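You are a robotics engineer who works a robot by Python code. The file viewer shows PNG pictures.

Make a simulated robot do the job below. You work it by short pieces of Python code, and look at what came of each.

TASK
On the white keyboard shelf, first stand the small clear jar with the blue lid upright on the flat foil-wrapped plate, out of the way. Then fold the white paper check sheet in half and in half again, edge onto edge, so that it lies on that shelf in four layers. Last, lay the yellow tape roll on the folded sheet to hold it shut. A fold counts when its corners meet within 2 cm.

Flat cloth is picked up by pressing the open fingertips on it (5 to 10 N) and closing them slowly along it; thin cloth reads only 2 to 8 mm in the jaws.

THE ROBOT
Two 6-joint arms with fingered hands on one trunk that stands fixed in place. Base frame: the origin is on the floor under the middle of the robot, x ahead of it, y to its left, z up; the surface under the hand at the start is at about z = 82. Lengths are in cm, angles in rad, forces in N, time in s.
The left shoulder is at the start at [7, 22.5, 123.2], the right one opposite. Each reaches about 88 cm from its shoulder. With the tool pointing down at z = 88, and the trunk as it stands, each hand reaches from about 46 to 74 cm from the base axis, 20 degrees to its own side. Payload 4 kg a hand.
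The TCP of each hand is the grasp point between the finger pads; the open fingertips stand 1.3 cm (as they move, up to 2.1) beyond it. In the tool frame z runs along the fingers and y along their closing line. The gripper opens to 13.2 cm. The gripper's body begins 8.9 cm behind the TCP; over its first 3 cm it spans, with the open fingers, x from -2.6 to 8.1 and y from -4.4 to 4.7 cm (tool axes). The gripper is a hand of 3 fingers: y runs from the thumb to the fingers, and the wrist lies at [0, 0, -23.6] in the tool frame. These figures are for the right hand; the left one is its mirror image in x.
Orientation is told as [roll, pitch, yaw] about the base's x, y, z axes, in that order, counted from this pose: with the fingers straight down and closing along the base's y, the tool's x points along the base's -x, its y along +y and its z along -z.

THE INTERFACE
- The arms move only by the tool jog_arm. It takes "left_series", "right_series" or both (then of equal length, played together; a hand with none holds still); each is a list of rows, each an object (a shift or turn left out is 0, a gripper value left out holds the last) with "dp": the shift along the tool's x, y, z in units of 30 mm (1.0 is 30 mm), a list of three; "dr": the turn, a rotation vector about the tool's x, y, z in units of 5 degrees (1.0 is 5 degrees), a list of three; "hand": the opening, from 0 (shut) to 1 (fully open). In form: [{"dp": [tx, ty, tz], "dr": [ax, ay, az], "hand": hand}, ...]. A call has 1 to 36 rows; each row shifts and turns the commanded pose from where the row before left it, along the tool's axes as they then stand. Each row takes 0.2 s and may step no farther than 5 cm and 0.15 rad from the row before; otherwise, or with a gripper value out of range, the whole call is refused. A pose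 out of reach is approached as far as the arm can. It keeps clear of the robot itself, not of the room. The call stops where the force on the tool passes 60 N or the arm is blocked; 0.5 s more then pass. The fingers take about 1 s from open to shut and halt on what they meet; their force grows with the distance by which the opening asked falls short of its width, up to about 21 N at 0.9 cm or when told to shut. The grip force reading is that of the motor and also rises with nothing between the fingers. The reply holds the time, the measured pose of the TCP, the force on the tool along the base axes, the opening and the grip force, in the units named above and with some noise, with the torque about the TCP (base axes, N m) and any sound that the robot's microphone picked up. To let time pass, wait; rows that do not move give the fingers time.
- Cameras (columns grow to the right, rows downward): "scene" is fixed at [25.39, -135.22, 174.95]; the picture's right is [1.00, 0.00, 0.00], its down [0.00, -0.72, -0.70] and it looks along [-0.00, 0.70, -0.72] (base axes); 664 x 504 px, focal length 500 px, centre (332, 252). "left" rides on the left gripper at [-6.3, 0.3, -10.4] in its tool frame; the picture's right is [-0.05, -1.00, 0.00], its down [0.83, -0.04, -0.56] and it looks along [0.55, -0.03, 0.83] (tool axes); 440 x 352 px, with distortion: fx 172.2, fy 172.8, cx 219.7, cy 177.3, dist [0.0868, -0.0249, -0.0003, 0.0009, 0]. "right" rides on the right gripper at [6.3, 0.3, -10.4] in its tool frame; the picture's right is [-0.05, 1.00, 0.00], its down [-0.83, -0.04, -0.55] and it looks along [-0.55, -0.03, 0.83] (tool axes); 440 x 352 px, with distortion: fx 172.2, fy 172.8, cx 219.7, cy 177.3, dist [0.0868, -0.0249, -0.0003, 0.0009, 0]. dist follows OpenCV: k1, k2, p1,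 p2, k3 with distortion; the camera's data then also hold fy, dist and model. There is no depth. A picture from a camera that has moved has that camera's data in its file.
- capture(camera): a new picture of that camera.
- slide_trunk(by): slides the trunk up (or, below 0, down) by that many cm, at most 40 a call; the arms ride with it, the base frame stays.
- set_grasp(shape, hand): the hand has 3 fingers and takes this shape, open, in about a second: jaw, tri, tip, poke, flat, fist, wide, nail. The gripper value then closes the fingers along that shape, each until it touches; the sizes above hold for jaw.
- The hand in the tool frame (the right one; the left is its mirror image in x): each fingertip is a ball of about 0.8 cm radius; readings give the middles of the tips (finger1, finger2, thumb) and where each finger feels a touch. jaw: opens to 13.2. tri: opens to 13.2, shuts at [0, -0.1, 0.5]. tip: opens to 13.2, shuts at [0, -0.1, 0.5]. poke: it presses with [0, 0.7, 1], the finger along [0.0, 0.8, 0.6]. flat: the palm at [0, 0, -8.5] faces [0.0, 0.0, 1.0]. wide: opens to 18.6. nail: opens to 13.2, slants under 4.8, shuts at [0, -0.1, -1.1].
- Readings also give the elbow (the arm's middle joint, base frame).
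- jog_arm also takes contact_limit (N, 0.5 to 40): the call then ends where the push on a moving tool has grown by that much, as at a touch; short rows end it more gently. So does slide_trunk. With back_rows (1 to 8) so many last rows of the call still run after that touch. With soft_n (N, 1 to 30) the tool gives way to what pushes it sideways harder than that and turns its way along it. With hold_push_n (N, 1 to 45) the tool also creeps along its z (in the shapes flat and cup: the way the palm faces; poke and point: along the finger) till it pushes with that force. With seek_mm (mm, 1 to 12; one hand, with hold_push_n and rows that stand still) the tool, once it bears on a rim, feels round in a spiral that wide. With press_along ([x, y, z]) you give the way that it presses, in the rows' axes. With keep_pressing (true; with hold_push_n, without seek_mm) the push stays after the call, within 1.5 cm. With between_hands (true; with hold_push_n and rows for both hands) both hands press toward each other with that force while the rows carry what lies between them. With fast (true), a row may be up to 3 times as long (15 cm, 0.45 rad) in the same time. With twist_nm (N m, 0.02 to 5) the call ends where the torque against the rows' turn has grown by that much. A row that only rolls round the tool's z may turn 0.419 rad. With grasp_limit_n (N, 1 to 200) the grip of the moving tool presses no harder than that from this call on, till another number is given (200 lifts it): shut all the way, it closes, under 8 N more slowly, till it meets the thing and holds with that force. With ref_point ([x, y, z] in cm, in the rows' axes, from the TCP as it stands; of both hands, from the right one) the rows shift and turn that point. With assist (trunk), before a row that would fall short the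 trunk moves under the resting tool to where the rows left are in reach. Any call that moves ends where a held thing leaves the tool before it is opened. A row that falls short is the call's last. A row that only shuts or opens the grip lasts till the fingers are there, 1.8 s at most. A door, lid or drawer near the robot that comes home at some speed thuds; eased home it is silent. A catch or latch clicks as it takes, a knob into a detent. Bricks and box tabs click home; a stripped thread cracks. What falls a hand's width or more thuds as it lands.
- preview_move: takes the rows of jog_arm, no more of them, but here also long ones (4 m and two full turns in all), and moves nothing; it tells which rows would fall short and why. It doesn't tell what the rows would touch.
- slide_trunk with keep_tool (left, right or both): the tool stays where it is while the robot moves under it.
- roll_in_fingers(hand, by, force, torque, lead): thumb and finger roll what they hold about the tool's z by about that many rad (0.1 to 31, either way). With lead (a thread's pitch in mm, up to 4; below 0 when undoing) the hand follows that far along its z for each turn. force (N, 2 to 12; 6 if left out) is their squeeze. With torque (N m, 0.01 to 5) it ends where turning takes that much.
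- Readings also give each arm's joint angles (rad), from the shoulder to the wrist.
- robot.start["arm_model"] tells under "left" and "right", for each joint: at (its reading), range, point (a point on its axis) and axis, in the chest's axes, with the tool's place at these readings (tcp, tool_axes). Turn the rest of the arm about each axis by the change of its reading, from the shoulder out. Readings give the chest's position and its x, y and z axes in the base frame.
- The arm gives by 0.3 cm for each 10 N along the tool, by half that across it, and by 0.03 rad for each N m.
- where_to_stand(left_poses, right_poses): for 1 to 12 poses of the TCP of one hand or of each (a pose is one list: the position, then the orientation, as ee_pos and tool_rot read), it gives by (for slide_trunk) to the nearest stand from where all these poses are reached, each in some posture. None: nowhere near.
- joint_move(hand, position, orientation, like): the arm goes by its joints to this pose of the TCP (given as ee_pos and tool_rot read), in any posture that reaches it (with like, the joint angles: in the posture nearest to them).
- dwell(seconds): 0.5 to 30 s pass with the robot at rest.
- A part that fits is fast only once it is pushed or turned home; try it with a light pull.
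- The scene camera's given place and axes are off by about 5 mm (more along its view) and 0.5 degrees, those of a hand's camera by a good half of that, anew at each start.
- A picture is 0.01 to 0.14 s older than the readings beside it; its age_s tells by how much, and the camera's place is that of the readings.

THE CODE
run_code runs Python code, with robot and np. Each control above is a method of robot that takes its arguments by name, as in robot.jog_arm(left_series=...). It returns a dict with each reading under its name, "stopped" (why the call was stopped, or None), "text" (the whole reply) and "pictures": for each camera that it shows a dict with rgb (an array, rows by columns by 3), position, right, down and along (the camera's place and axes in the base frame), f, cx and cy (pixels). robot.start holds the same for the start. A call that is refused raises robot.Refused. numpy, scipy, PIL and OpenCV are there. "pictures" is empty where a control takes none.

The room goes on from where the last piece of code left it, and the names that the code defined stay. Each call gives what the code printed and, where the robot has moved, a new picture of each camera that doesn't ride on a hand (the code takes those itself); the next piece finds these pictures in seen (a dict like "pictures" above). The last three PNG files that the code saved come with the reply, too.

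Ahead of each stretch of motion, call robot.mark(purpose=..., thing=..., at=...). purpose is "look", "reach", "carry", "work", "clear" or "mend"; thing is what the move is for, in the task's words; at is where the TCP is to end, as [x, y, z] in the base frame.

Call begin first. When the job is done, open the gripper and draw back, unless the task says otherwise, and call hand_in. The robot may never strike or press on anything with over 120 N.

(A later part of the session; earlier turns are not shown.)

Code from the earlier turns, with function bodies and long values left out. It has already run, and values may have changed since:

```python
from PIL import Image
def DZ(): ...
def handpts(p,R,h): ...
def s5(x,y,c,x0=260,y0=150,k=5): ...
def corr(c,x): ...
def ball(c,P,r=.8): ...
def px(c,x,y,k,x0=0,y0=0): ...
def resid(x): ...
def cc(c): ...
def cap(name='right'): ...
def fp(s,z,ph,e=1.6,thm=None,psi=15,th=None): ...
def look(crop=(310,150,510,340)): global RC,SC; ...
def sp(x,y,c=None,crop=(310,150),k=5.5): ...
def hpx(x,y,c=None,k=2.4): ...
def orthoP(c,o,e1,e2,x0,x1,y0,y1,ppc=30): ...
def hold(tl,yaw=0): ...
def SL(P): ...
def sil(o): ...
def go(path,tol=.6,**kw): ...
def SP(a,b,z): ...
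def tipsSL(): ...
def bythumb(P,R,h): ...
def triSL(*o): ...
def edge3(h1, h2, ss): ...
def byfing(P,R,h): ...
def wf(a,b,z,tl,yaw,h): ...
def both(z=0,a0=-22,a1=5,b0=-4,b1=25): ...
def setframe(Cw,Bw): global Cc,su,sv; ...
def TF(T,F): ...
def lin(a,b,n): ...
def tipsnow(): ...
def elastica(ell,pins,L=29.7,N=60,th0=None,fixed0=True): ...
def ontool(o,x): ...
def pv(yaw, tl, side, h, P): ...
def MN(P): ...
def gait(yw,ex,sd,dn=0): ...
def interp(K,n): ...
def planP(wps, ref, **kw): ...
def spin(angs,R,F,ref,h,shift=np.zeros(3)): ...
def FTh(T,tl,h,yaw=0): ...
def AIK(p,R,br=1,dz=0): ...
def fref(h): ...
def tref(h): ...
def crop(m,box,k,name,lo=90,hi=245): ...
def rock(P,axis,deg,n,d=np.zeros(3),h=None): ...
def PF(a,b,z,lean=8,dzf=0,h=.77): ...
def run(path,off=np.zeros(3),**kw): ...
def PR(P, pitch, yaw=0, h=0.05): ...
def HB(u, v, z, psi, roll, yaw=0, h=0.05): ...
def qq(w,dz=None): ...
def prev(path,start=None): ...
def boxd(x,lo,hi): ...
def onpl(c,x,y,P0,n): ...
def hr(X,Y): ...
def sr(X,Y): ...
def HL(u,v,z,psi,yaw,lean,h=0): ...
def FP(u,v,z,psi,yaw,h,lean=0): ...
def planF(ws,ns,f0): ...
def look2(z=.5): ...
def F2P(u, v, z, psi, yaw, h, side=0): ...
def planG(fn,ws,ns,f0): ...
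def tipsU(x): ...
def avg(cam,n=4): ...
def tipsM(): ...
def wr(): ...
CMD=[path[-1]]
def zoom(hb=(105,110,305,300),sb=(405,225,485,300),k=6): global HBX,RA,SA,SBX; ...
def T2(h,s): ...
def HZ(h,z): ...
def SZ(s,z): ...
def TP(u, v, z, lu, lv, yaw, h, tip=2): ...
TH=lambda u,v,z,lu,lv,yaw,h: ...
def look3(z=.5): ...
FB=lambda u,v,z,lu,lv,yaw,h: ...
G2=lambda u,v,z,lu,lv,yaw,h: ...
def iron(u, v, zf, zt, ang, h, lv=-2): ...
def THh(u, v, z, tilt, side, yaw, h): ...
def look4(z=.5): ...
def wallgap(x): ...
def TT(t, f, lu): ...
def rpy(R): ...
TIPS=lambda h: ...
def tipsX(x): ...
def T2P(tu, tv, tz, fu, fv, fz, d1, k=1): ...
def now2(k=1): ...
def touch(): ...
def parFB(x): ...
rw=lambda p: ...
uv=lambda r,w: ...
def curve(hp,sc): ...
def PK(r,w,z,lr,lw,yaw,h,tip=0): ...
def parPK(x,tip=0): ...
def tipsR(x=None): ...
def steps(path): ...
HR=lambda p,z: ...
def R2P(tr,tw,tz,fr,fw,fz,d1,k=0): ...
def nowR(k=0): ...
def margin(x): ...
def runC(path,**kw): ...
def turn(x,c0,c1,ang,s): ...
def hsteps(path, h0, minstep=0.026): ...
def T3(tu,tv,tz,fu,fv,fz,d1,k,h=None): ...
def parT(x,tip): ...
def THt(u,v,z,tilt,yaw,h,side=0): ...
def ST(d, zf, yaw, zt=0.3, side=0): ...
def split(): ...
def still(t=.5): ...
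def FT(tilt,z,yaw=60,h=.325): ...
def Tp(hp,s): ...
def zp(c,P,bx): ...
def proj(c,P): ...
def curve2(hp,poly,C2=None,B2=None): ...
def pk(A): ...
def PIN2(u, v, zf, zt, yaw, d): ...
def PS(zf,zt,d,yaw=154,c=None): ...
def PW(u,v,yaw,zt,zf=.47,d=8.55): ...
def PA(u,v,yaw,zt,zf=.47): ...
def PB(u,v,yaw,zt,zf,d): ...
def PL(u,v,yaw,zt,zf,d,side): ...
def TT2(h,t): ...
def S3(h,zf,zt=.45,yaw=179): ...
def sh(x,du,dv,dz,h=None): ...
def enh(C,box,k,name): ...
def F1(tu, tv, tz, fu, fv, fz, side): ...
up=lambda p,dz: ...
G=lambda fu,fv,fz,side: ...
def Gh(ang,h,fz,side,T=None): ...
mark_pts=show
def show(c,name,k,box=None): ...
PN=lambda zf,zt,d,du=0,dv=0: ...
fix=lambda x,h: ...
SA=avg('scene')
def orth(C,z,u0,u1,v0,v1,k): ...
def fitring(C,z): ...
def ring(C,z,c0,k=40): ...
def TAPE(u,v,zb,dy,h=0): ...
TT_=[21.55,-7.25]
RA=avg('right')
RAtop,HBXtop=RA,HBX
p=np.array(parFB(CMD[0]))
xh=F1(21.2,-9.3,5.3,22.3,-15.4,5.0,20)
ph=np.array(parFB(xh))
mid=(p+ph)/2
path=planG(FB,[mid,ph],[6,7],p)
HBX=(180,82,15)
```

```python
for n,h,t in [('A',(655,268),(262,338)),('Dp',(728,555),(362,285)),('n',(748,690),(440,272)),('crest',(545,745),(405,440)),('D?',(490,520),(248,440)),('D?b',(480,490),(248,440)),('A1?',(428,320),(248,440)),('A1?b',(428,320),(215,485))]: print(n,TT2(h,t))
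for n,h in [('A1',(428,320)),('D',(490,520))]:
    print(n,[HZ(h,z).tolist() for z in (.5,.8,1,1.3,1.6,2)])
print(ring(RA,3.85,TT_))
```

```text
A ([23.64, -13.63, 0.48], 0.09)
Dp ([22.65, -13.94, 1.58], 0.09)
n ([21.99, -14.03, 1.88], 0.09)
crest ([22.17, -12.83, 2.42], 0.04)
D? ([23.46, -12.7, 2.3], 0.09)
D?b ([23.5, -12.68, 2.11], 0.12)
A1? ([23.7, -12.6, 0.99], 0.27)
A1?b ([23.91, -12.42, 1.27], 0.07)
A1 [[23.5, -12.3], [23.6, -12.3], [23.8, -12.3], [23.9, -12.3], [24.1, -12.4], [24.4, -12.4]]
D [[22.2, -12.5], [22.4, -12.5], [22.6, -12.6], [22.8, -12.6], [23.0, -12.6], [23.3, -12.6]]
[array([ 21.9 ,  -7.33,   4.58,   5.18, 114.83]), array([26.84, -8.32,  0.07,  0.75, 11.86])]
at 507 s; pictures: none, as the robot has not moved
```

```python
print([HZ((620,960),z) for z in (1.5,2,2.5)],[HZ((685,860),z) for z in (1.5,2,2.5)])
def PW(rf,h,zf=2.1,side=24,yaw=168):
    # finger1 at radius offset rf outside its pinch place
    a=np.radians(yaw);d=np.array([-np.sin(a),np.cos(a)]);e=-np.array([np.cos(a),np.sin(a)]);l=side*e+2*(-d)
    c=np.array([22.0,-13.35])+rf*d
    return TP(c[0],c[1],zf,l[0],l[1],yaw,h,0)
C=np.array([21.76,-7.47])
for x in [PW(0,.07,1.95),PW(1.17,.248,2.0),PW(1.8,.248,2.15)]:
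    T=tipsX(x);print(T.round(2).tolist(),np.linalg.norm(T[:,:2]-C,axis=1).round(2),margin(x),wallgap(x),np.round(parFB(x),2))
pa=np.array(parFB(PW(1.8,.248,2.15)));p=np.array(parFB(CMD[0]))
path=planG(FB,[up(pa,2.7),up(pa,1.2),pa],[3,2,3],p)
path=[fix(x,.248) for x in path]
for x in path:
    T=tipsX(x);print(T.round(1).tolist(),np.linalg.norm(T[:,:2]-C,axis=1).round(2))
print(steps(path))
```

```text
[array([ 19.7, -13.1]), array([ 20.2, -13.1]), array([ 20.6, -13.1])] [array([ 20.5, -13.6]), array([ 20.9, -13.6]), array([ 21.4, -13.5])]
[[22.0, -13.35, 1.95], [19.82, -12.87, 2.94], [21.48, -10.53, 2.45]] [5.88 5.74 3.07] (0.27, 2.59) 3.97 [ 21.38 -11.9    2.88  23.89  -3.03 168.     0.07]
[[21.76, -14.49, 2.0], [19.58, -14.01, 2.99], [21.71, -9.37, 2.42]] [7.02 6.9  1.9 ] (0.27, 2.59) 3.34 [ 21.37 -11.9    2.89  23.89  -3.03 168.     0.25]
[[21.63, -15.11, 2.15], [19.45, -14.63, 3.14], [21.58, -9.99, 2.57]] [7.64 7.52 2.52] (0.27, 2.6) 2.72 [ 21.24 -12.51   3.04  23.89  -3.03 168.     0.25]
[[22.0, -15.0, 4.9], [19.7, -14.7, 5.8], [21.4, -9.9, 5.3]] [7.53 7.55 2.46]
[[21.7, -15.1, 4.9], [19.5, -14.7, 5.9], [21.5, -10.0, 5.3]] [7.61 7.53 2.5 ]
[[21.6, -15.1, 4.8], [19.4, -14.6, 5.8], [21.6, -10.0, 5.3]] [7.64 7.52 2.52]
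[[21.6, -15.1, 4.2], [19.4, -14.6, 5.2], [21.6, -10.0, 4.6]] [7.64 7.52 2.52]
[[21.6, -15.1, 3.3], [19.4, -14.6, 4.3], [21.6, -10.0, 3.8]] [7.64 7.52 2.52]
[[21.6, -15.1, 2.8], [19.4, -14.6, 3.8], [21.6, -10.0, 3.3]] [7.64 7.52 2.52]
[[21.6, -15.1, 2.4], [19.4, -14.6, 3.4], [21.6, -10.0, 2.8]] [7.64 7.52 2.52]
[[21.6, -15.1, 2.1], [19.4, -14.6, 3.1], [21.6, -10.0, 2.6]] [7.64 7.52 2.52]
0.106
at 507 s; pictures: none, as the robot has not moved
```

```python
robot.mark(purpose='mend',thing='white paper check sheet',at=PW(0,.07,1.95)[0].tolist())
r=runC(path)
look()
zoom((180,110,270,200),(420,232,470,277),10);crop(RA['m'],(180,110,270,200),10,'c1.png',60,245);Image.open('r1.png').save('r1b.png')
```

```text
t 509.0 stop None w 3.26 gf 0.0 q [1.897, 0.394, 0.0, 1.093, 2.595, 1.063, -2.171]
[[21.79, -15.06, 2.11], [19.66, -14.72, 3.06], [21.7, -9.97, 2.43]] ('F uvz', array([ 0.3, -0.4, -0.6]), 'M uvz', array([0.01, 0.03, 0.01])) mean None touch None
at 509 s; pictures: scene, c2.png, c1.png, r1b.png
```

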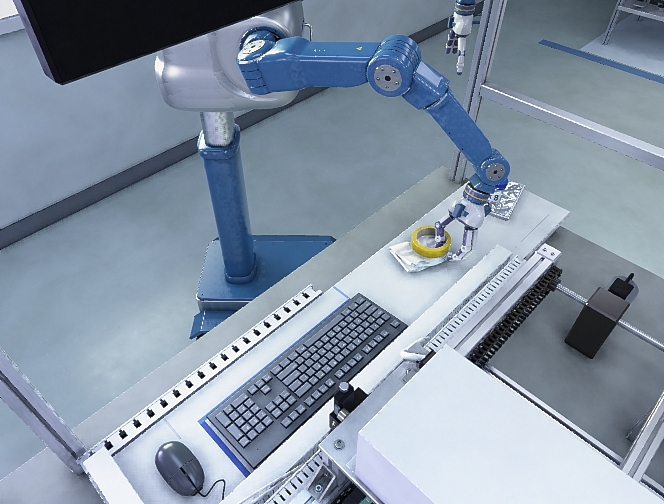

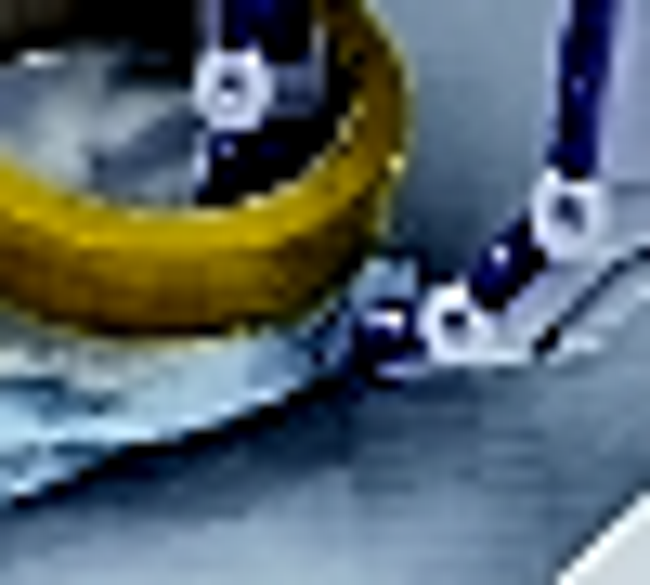

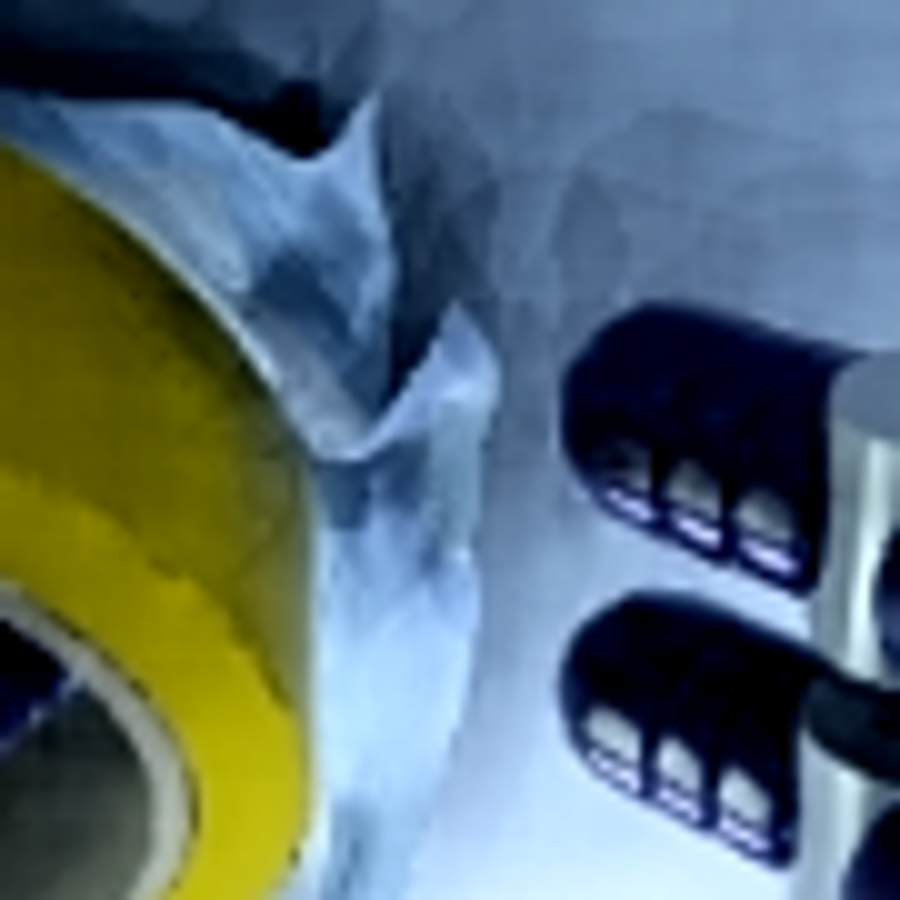

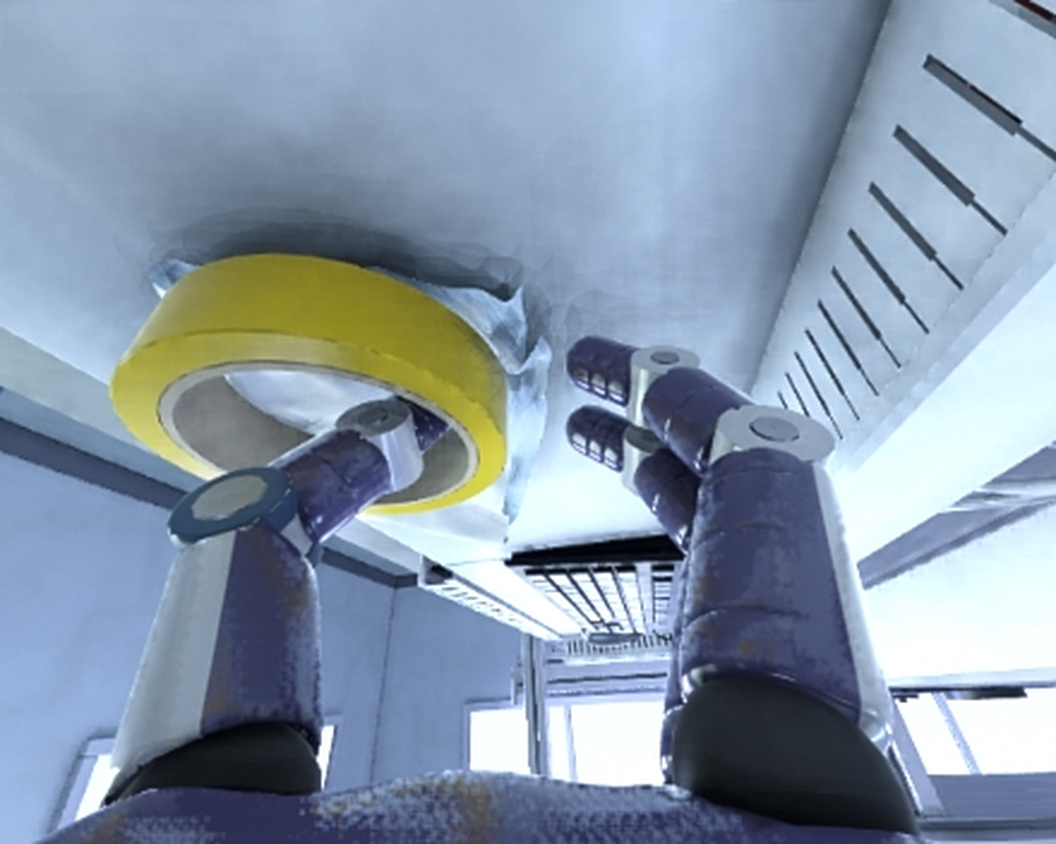

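```python
RAs2=RA
HBX=(178,112,18);crop(RA['m'],(178,112,236,168),18,'c1.png',70,225);enh(RA,(184,116,226,164),18,'e1.png')
Image.fromarray(np.hstack([orth(RAtop,1.4,20.5,25.5,-15,-10.5,140),orth(RA,1.4,20.5,25.5,-15,-10.5,140)])).save('o2.png')
```

```text
at 509 s; pictures: c1.png, e1.png, o2.png
```

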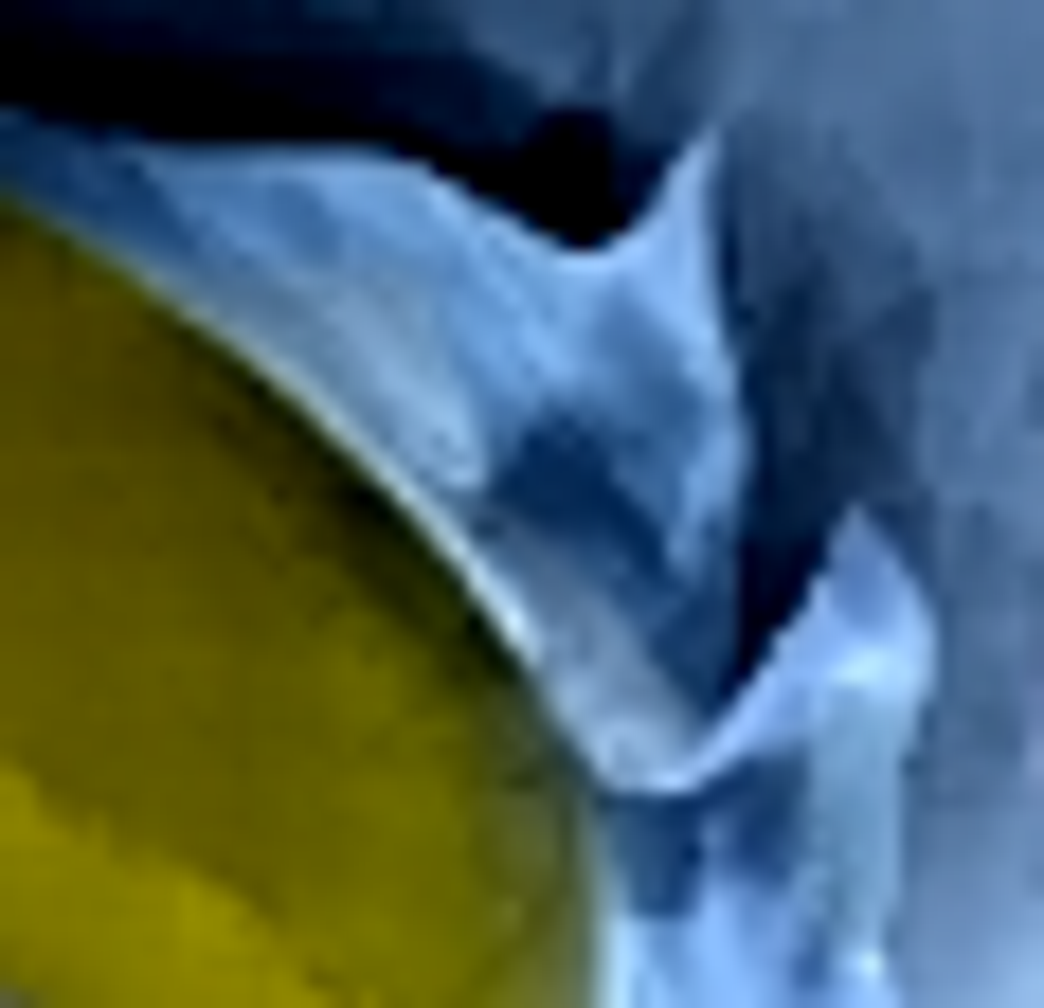

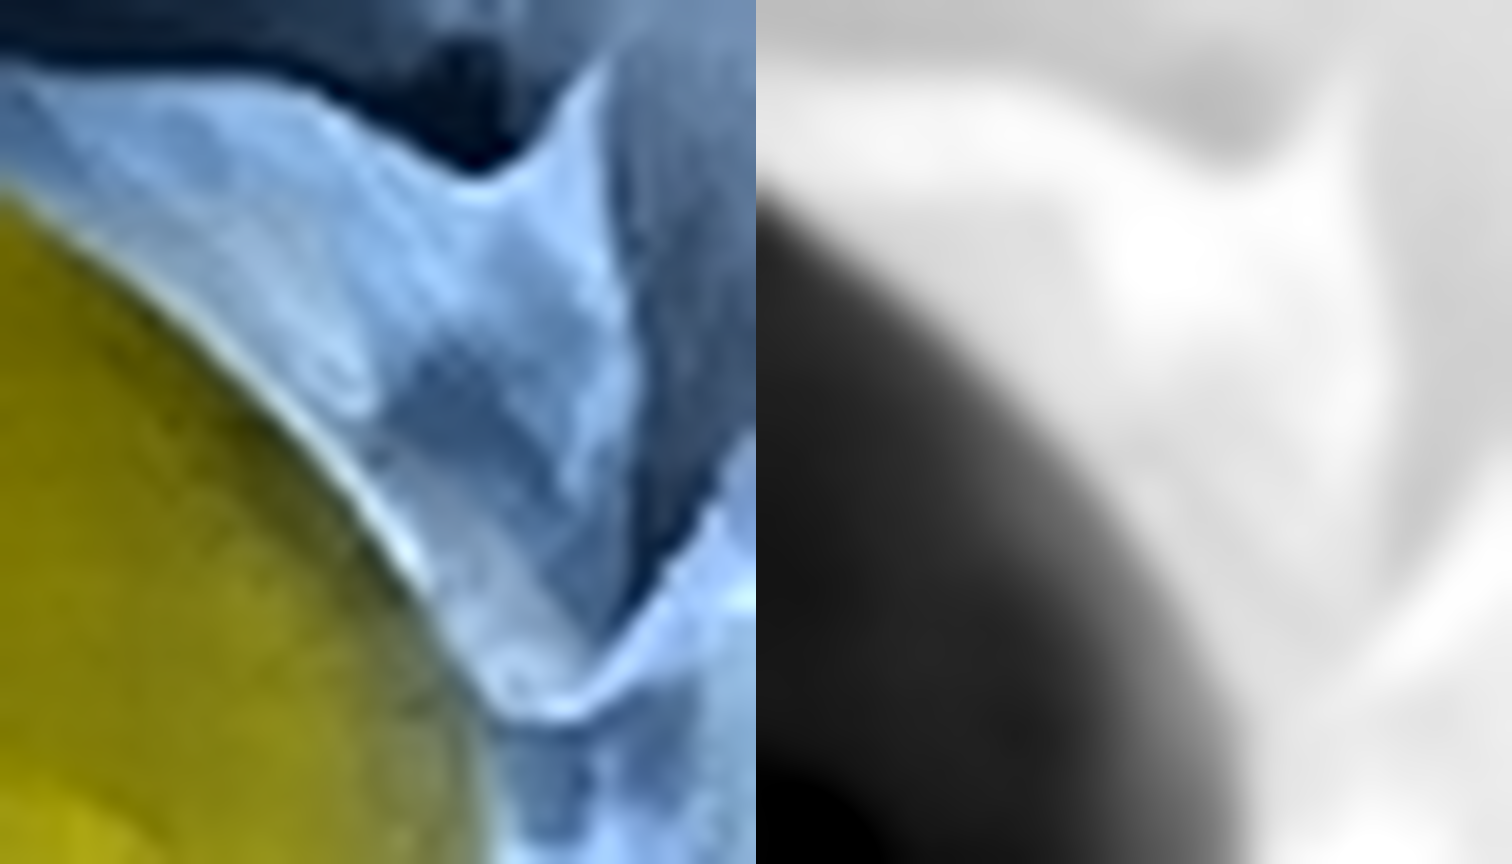

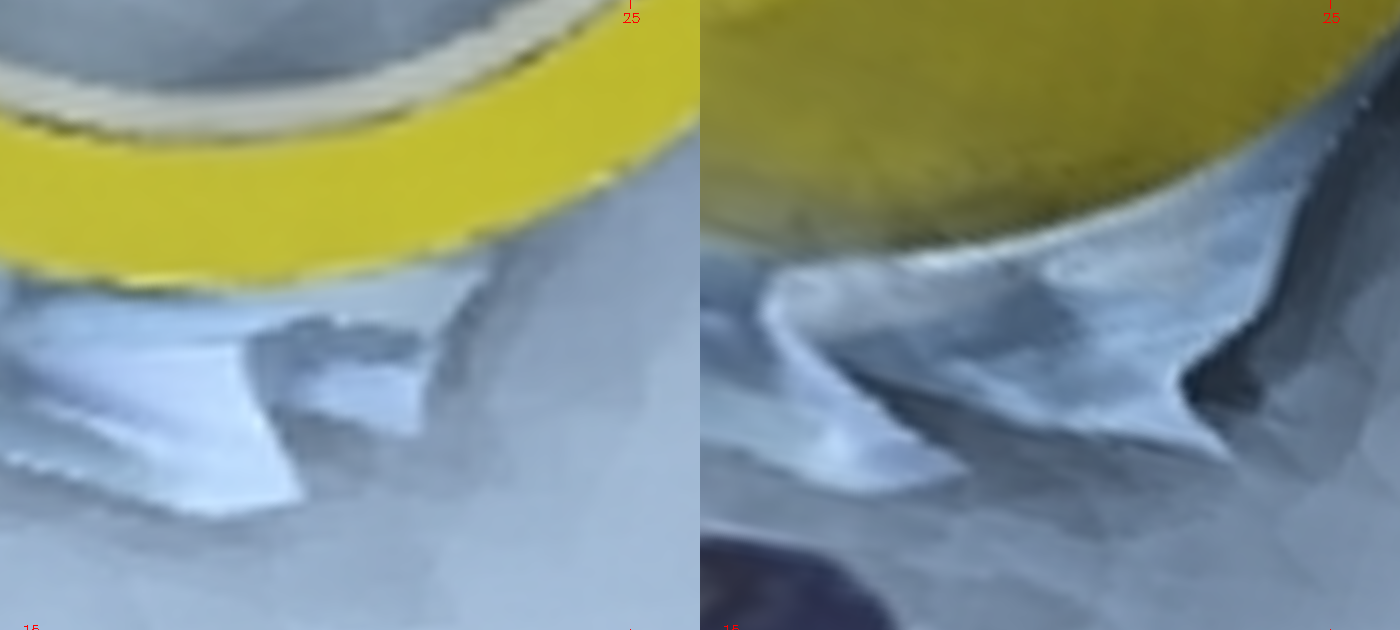

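```python
for n,h,t in [('A',(715,135),(262,338)),('Dp',(858,505),(362,285)),('n',(935,650),(440,272)),('crest',(645,790),(405,440)),('D',(528,638),(248,440))]: print(n,TT2(h,t))
for n,h in [('A1',(421,267)),('D',(528,638)),('Dedge',(300,410)),('L1crest',(585,255))]:
    print(n,[HZ(h,z).tolist() for z in (.5,.8,1,1.3,1.6,2,2.3)])
```

```text
A ([23.62, -13.68, 0.6], 0.03)
Dp ([22.64, -13.96, 1.66], 0.06)
n ([21.99, -14.09, 1.86], 0.03)
crest ([22.16, -12.88, 2.4], 0.0)
D ([23.4, -12.78, 2.65], 0.02)
A1 [[23.3, -12.4], [23.5, -12.4], [23.7, -12.5], [23.9, -12.6], [24.2, -12.7], [24.5, -12.8], [24.8, -12.9]]
D [[21.1, -12.1], [21.4, -12.2], [21.7, -12.3], [22.0, -12.4], [22.3, -12.5], [22.7, -12.6], [23.0, -12.7]]
Dedge [[22.7, -11.6], [23.0, -11.7], [23.2, -11.8], [23.4, -11.9], [23.7, -12.0], [24.0, -12.2], [24.3, -12.3]]
L1crest [[23.1, -13.0], [23.4, -13.1], [23.6, -13.1], [23.8, -13.2], [24.1, -13.2], [24.4, -13.3], [24.7, -13.4]]
at 509 s; pictures: none, as the robot has not moved
```

```python
def PD(rr,z,az=19,side=35,yaw=214,tl=-2,h=.248):
    a=np.radians(yaw);d=np.array([-np.sin(a),np.cos(a)]);e=-np.array([np.cos(a),np.sin(a)]);l=side*e-tl*d
    c=C+rr*np.array([np.sin(np.radians(az)),-np.cos(np.radians(az))])
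    return TP(c[0],c[1],z,l[0],l[1],yaw,h,0)
for x in [PD(5.85,3.6),PD(5.9,1.05)]:
    T=tipsX(x);print(T.round(2).tolist(),np.linalg.norm(T[:,:2]-C,axis=1).round(2),margin(x),np.round(parFB(x),2),handpts(*x)[-1].round(1))
p=np.array(parFB(CMD[0]));pb=np.array(parFB(PD(5.85,3.65)))
m=(p+pb)/2;m[2]=pb[2]+.2;m[1]-=.25
path=planG(FB,[m,pb],[4,5],p)
for x in path:
    T=tipsX(x);print(T.round(1).tolist(),np.linalg.norm(T[:,:2]-C,axis=1).round(2),margin(x)[0])
print(steps(path));prev(path+[PD(6,2.9),PD(5.9,1.05)],CMD[0][:2])
```

```text
[[23.66, -13.0, 3.6], [22.02, -14.14, 5.0], [20.14, -9.37, 4.55]] [5.85 6.68 2.5 ] (0.66, 2.07) [ 21.76 -11.38   4.81  30.13  17.91 214.     0.25] [31.9 -4.9 91.9  2.5]
[[23.68, -13.05, 1.05], [22.04, -14.19, 2.45], [20.16, -9.42, 2.0]] [5.9  6.72 2.52] (0.68, 2.07) [ 21.78 -11.43   2.26  30.13  17.91 214.     0.25] [31.9 -4.9 89.4  2.5]
[[22.0, -15.0, 2.9], [19.8, -14.8, 3.9], [21.4, -9.9, 3.3]] [7.54 7.56 2.47] 0.34
[[22.3, -14.9, 3.5], [20.1, -14.8, 4.6], [21.2, -9.8, 3.9]] [7.4  7.55 2.45] 0.4
[[22.6, -14.7, 4.0], [20.4, -14.9, 5.1], [21.0, -9.8, 4.4]] [7.24 7.52 2.45] 0.47
[[22.8, -14.5, 4.1], [20.7, -14.8, 5.3], [20.8, -9.7, 4.6]] [7.06 7.45 2.47] 0.53
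[[23.0, -14.2, 4.1], [21.0, -14.8, 5.3], [20.6, -9.7, 4.6]] [6.86 7.36 2.49] 0.58
[[23.2, -13.9, 4.0], [21.3, -14.7, 5.3], [20.5, -9.6, 4.6]] [6.64 7.23 2.51] 0.64
[[23.4, -13.6, 3.9], [21.5, -14.5, 5.2], [20.4, -9.6, 4.6]] [6.39 7.07 2.52] 0.68
[[23.5, -13.3, 3.8], [21.8, -14.4, 5.2], [20.2, -9.5, 4.6]] [6.13 6.88 2.52] 0.67
[[23.7, -13.0, 3.7], [22.0, -14.1, 5.0], [20.1, -9.4, 4.6]] [5.85 6.68 2.5 ] 0.66
0.109
every row is in reach
at 509 s; pictures: scene
```

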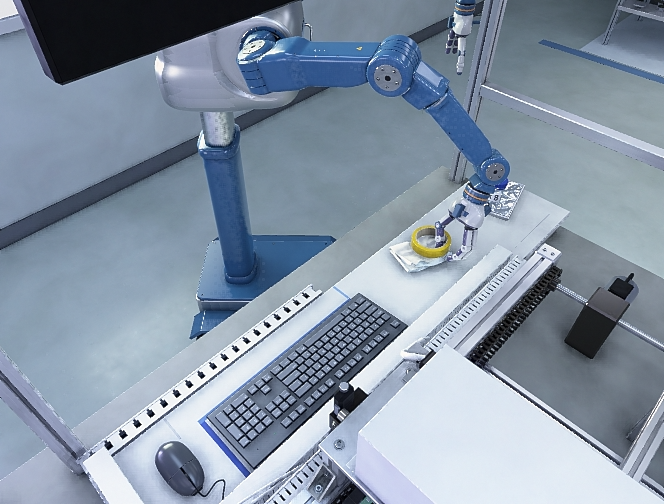

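```python
robot.mark(purpose='mend',thing='white paper check sheet',at=PD(5.9,1.05)[0].tolist())
r=runC(path)
look()
zoom((190,95,280,185),(420,232,470,277),10);crop(RA['m'],(190,95,280,185),10,'c1.png',50,240);Image.open('r1.png').save('r1b.png')
print(np.linalg.norm(np.array(tipsM())[:,:2]-C,axis=1))
```

```text
t 511.4 stop None w 3.26 gf 0.0 q [2.037, 0.283, 0.0, 1.478, 2.077, 0.867, -2.347]
[[23.74, -12.97, 3.6], [22.21, -14.18, 4.93], [20.18, -9.41, 4.45]] ('F uvz', array([ 0.6, -0.4, -0.2]), 'M uvz', array([-0.  , -0.03,  0.01])) mean None touch None
[5.85 6.73 2.5 ]
at 511 s; pictures: scene, c2.png, c1.png, r1b.png
```

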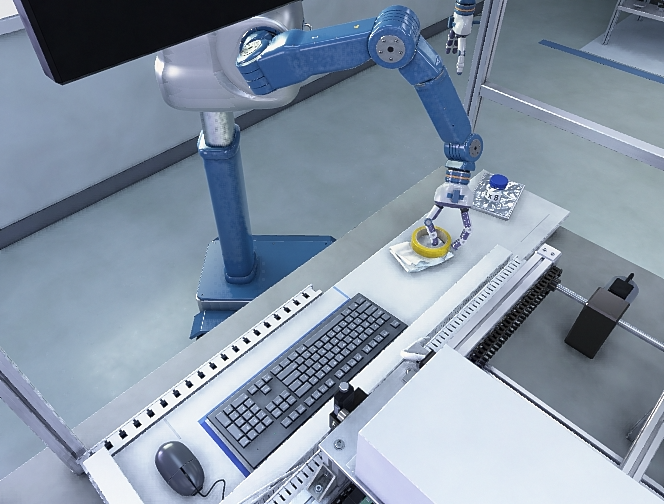

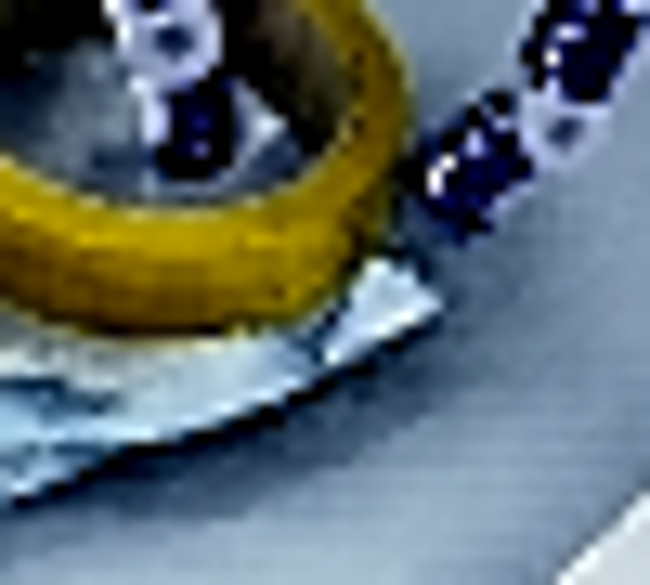

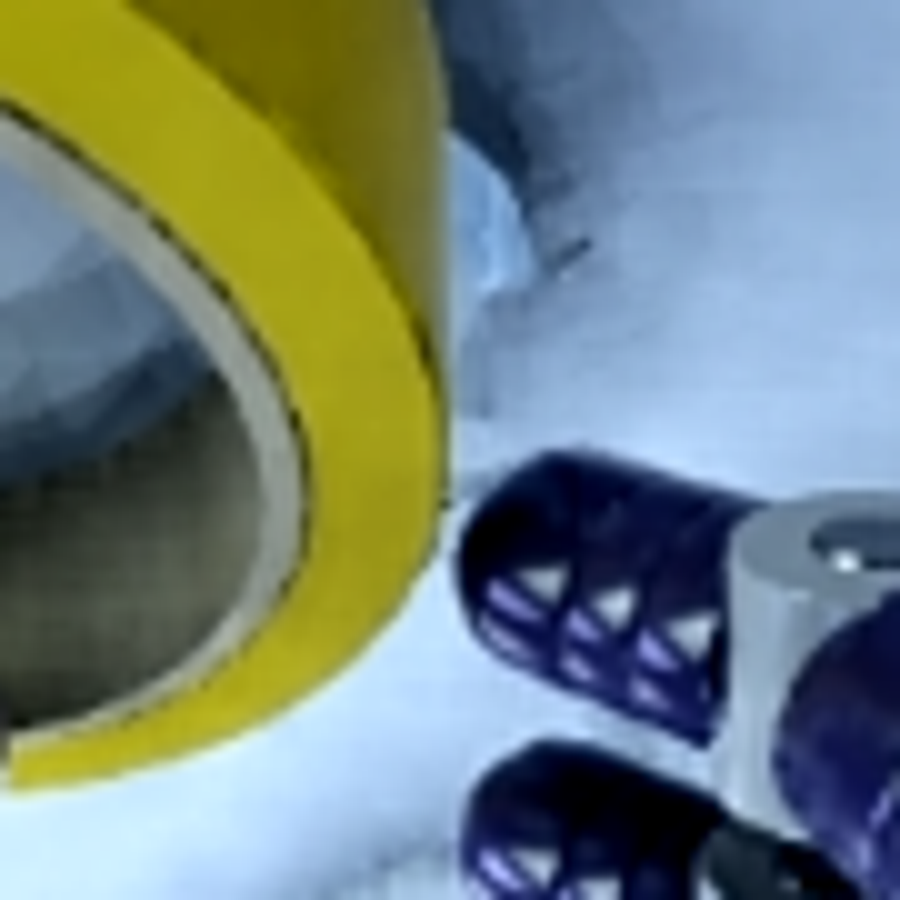

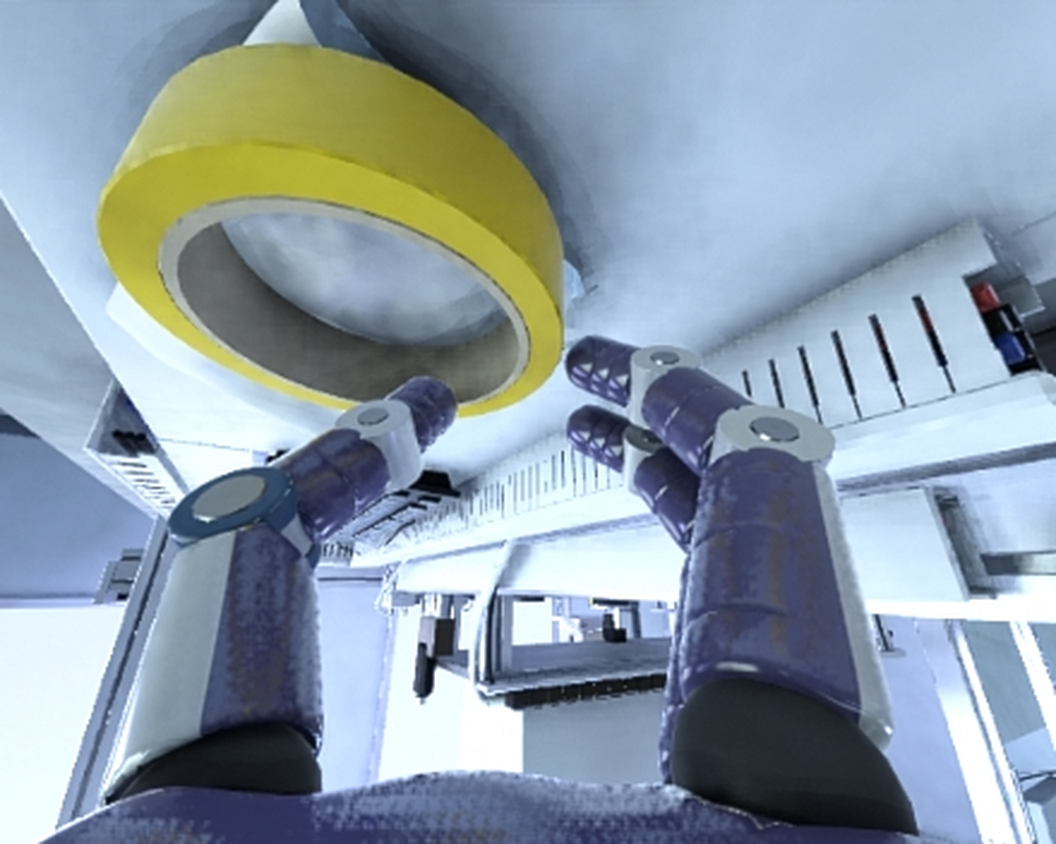

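```python
print([HZ((493,415),z) for z in (1.8,2.2,2.6)])
path=[PD(5.85,3.3),PD(6.0,2.95),PD(6.08,2.55),PD(6.08,2.1)]
r=runC(path)
look()
zoom((190,105,280,195),(420,232,470,277),10);crop(RA['m'],(190,105,280,195),10,'c1.png',50,240);Image.open('r1.png').save('r1b.png')
print(np.linalg.norm(np.array(tipsM())[:,:2]-C,axis=1))
```

```text
[array([ 23.1, -13.1]), array([ 23.5, -12.7]), array([ 24. , -12.3])]
t 512.4 stop None w 3.26 gf 0.2 q [1.995, 0.278, 0.0, 1.445, 2.084, 0.853, -2.346]
[[23.93, -13.33, 2.11], [22.41, -14.53, 3.44], [20.39, -9.75, 2.97]] ('F uvz', array([ 0.4, -0.4,  0.7]), 'M uvz', array([ 0.04, -0.02,  0.01])) mean None touch None
[6.25 7.09 2.66]
at 512 s; pictures: scene, c2.png, c1.png, r1b.png
```

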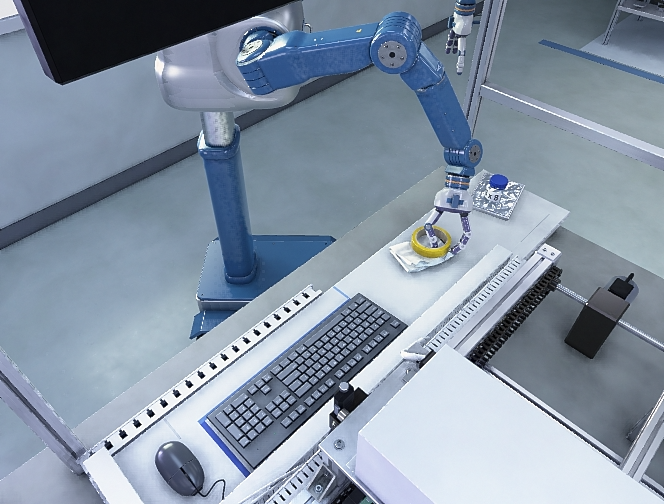

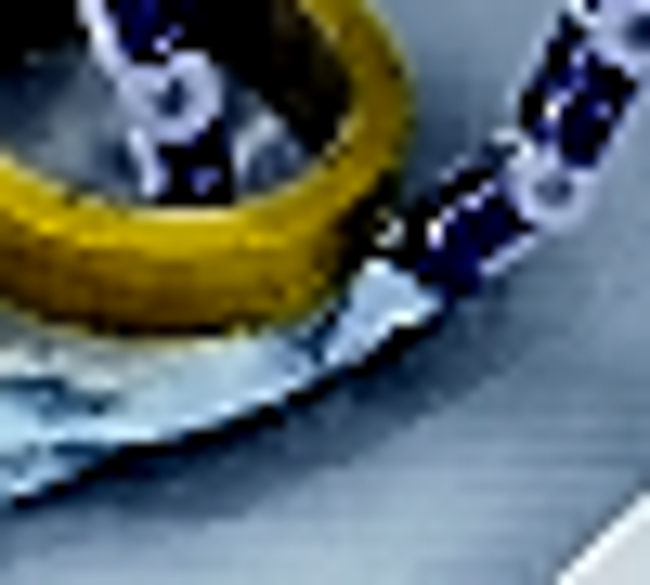

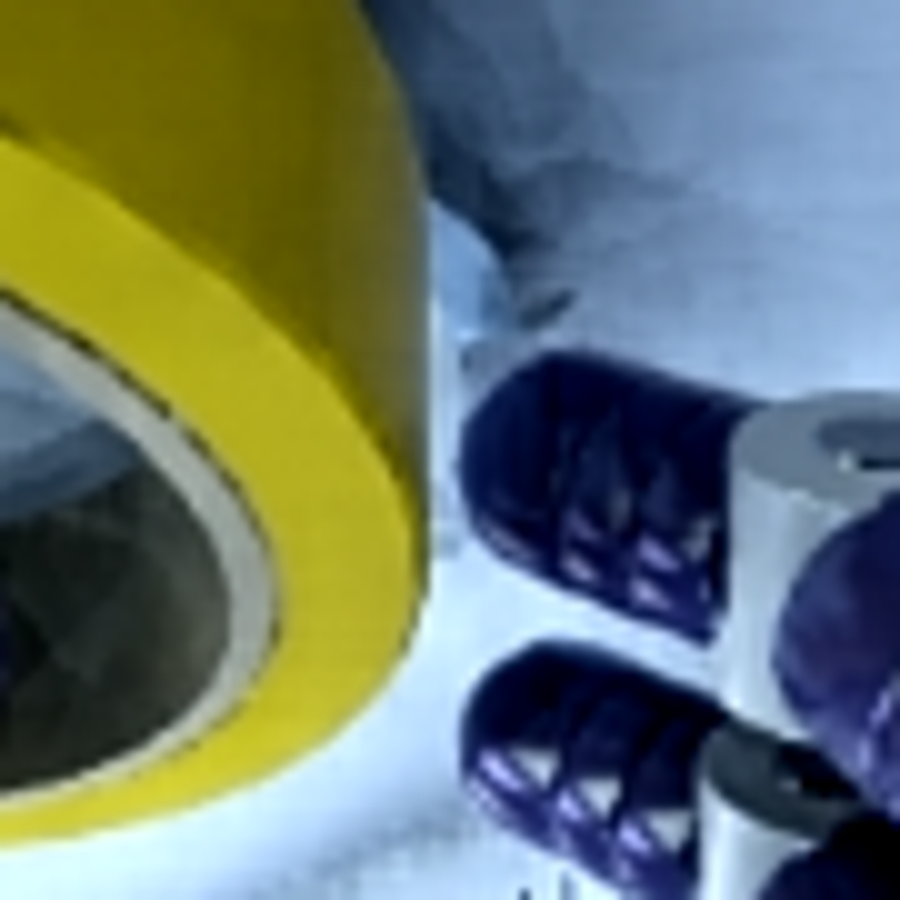

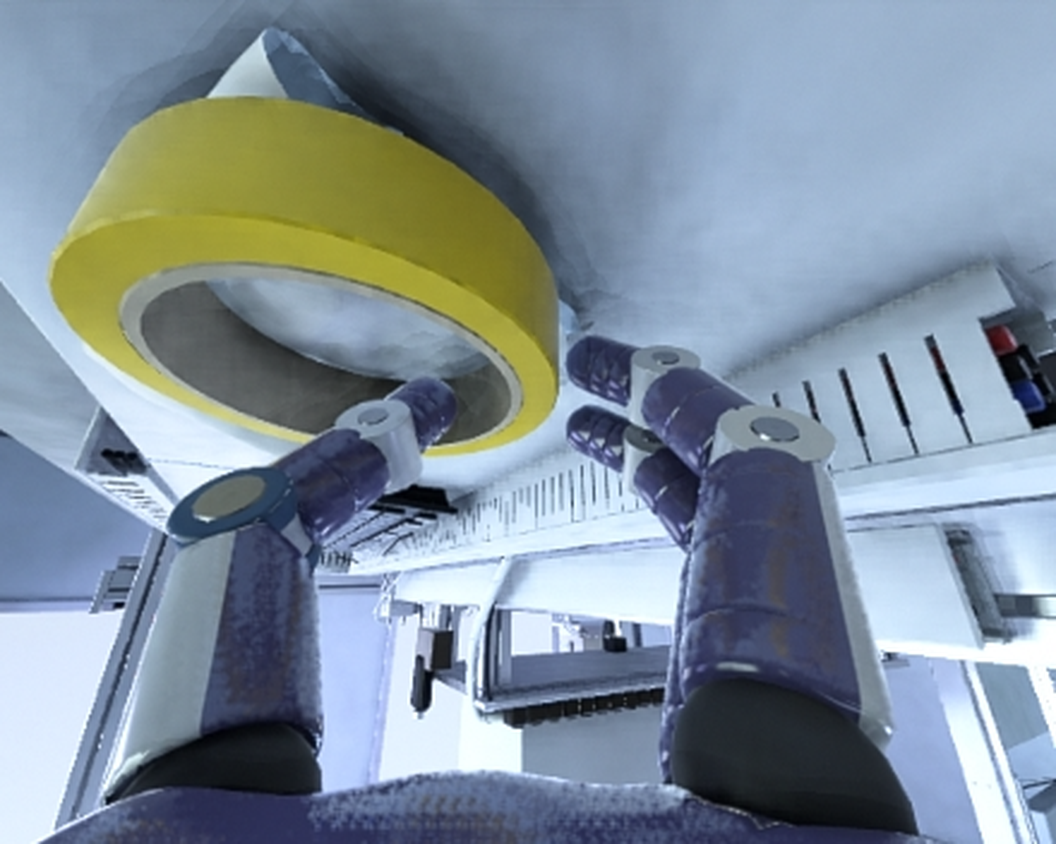

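```python
pts={'D0':(23.45,-12.75,2.4),'Dflat':(23.65,-13.35,1.3),'Dvert':(23.2,-12.35,2.6),'A':(23.62,-13.68,.6),'hl':(24.1,-11.9,1.45),'crest':(22.16,-12.88,2.4),'Dp':(22.64,-13.96,1.66)}
mark_pts(RA,(222,125,22),pts,'c1.png',(900,900),60,240)
mark_pts(SA,(440,238,36),pts,'c2.png',(860,860),30,240)
enh(RA,(224,126,252,166),24,'e1.png')
```

```text
at 512 s; pictures: c1.png, c2.png, e1.png
```

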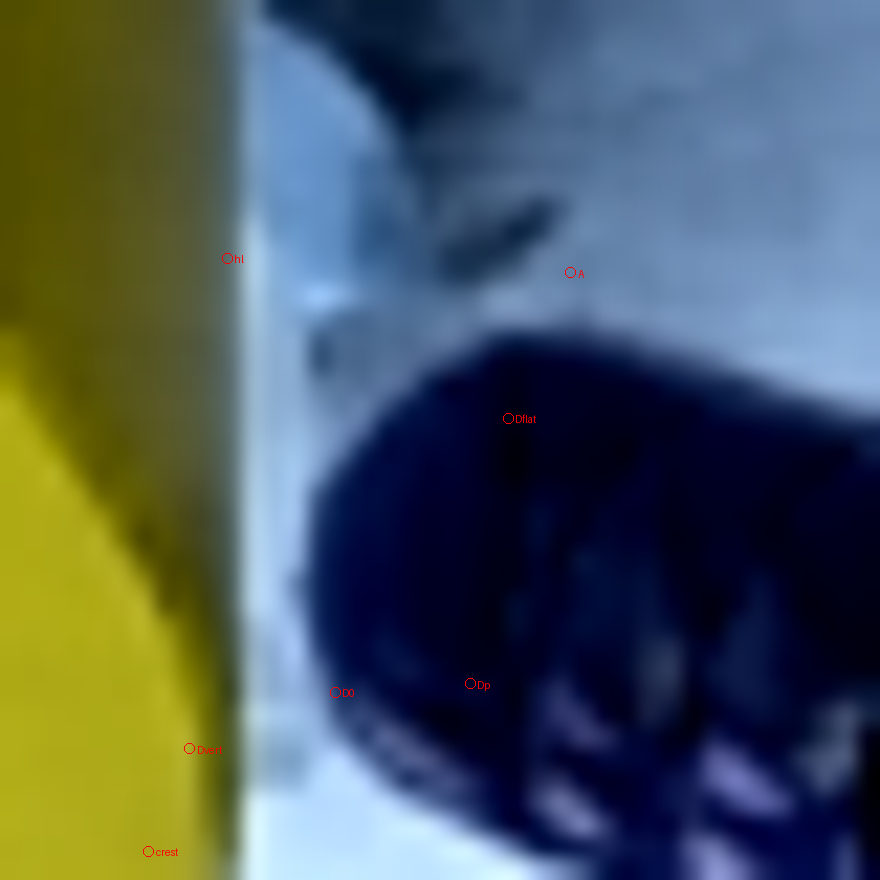

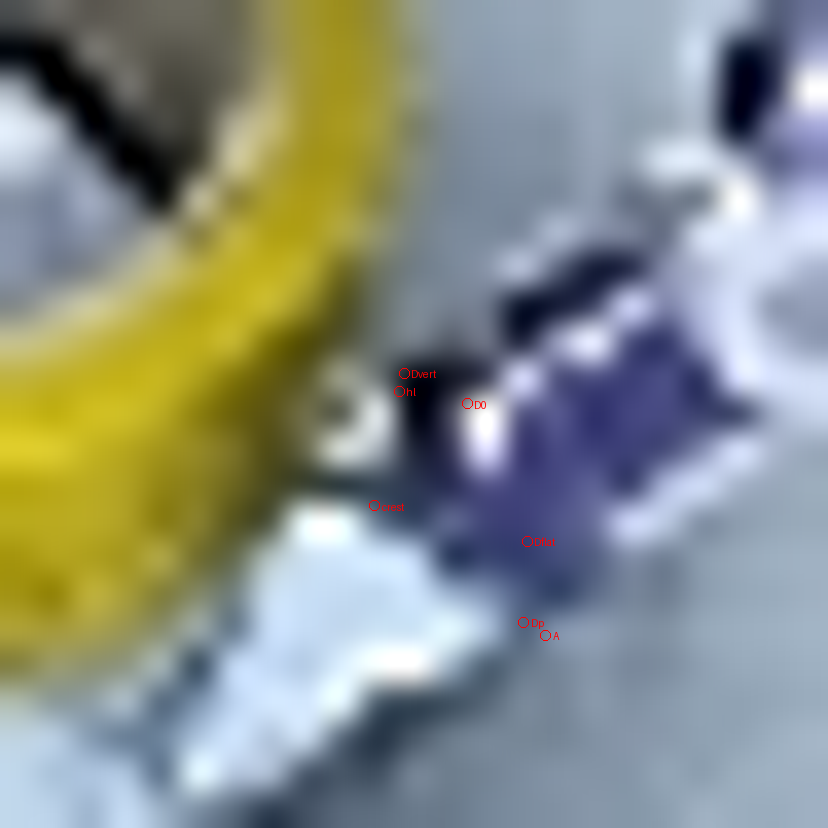

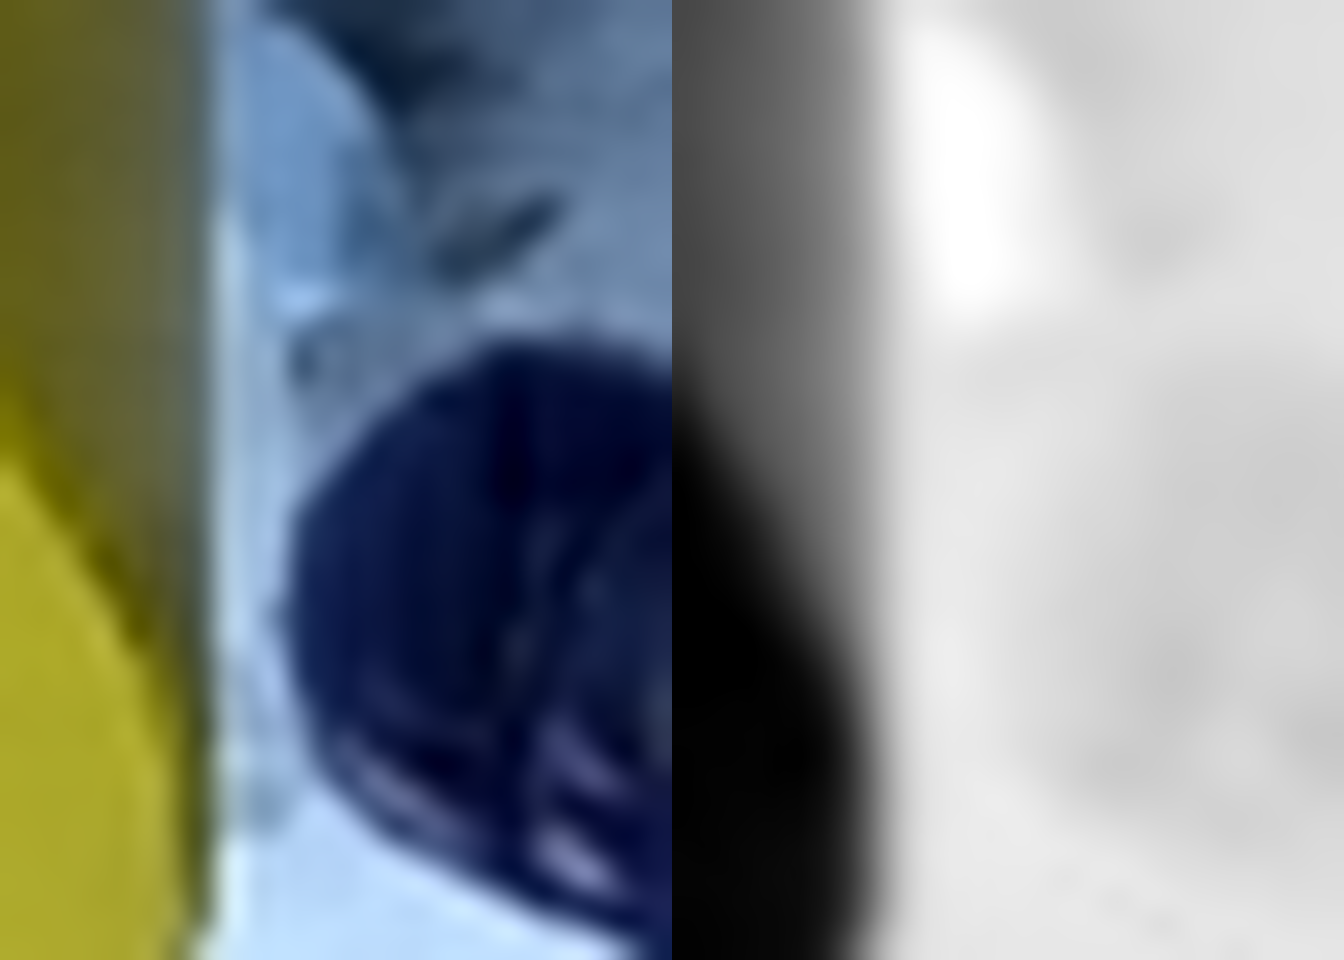

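```python
path=[PD(6.1,2.8),PD(6.0,3.5),PD(5.6,3.6,18),PD(5.55,3.25,18),PD(5.55,2.95,18)]
r=runC(path)
look()
zoom((190,100,280,190),(420,232,470,277),10);Image.open('r1.png').save('r1b.png')
mark_pts(RA,(216,118,20),pts,'c1.png',(900,1000),60,240)
print(np.linalg.norm(np.array(tipsM())[:,:2]-C,axis=1))
```

```text
t 513.7 stop None w 3.28 gf 0.1 q [2.025, 0.284, 0.0, 1.482, 2.066, 0.857, -2.33]
[[23.54, -12.71, 2.74], [22.01, -13.91, 4.07], [19.99, -9.14, 3.59]] ('F uvz', array([-0.2, -0.2,  0.8]), 'M uvz', array([ 0.01, -0.02, -0.01])) mean None touch None
[5.53 6.44 2.43]
at 514 s; pictures: scene, c2.png, r1b.png, c1.png
```

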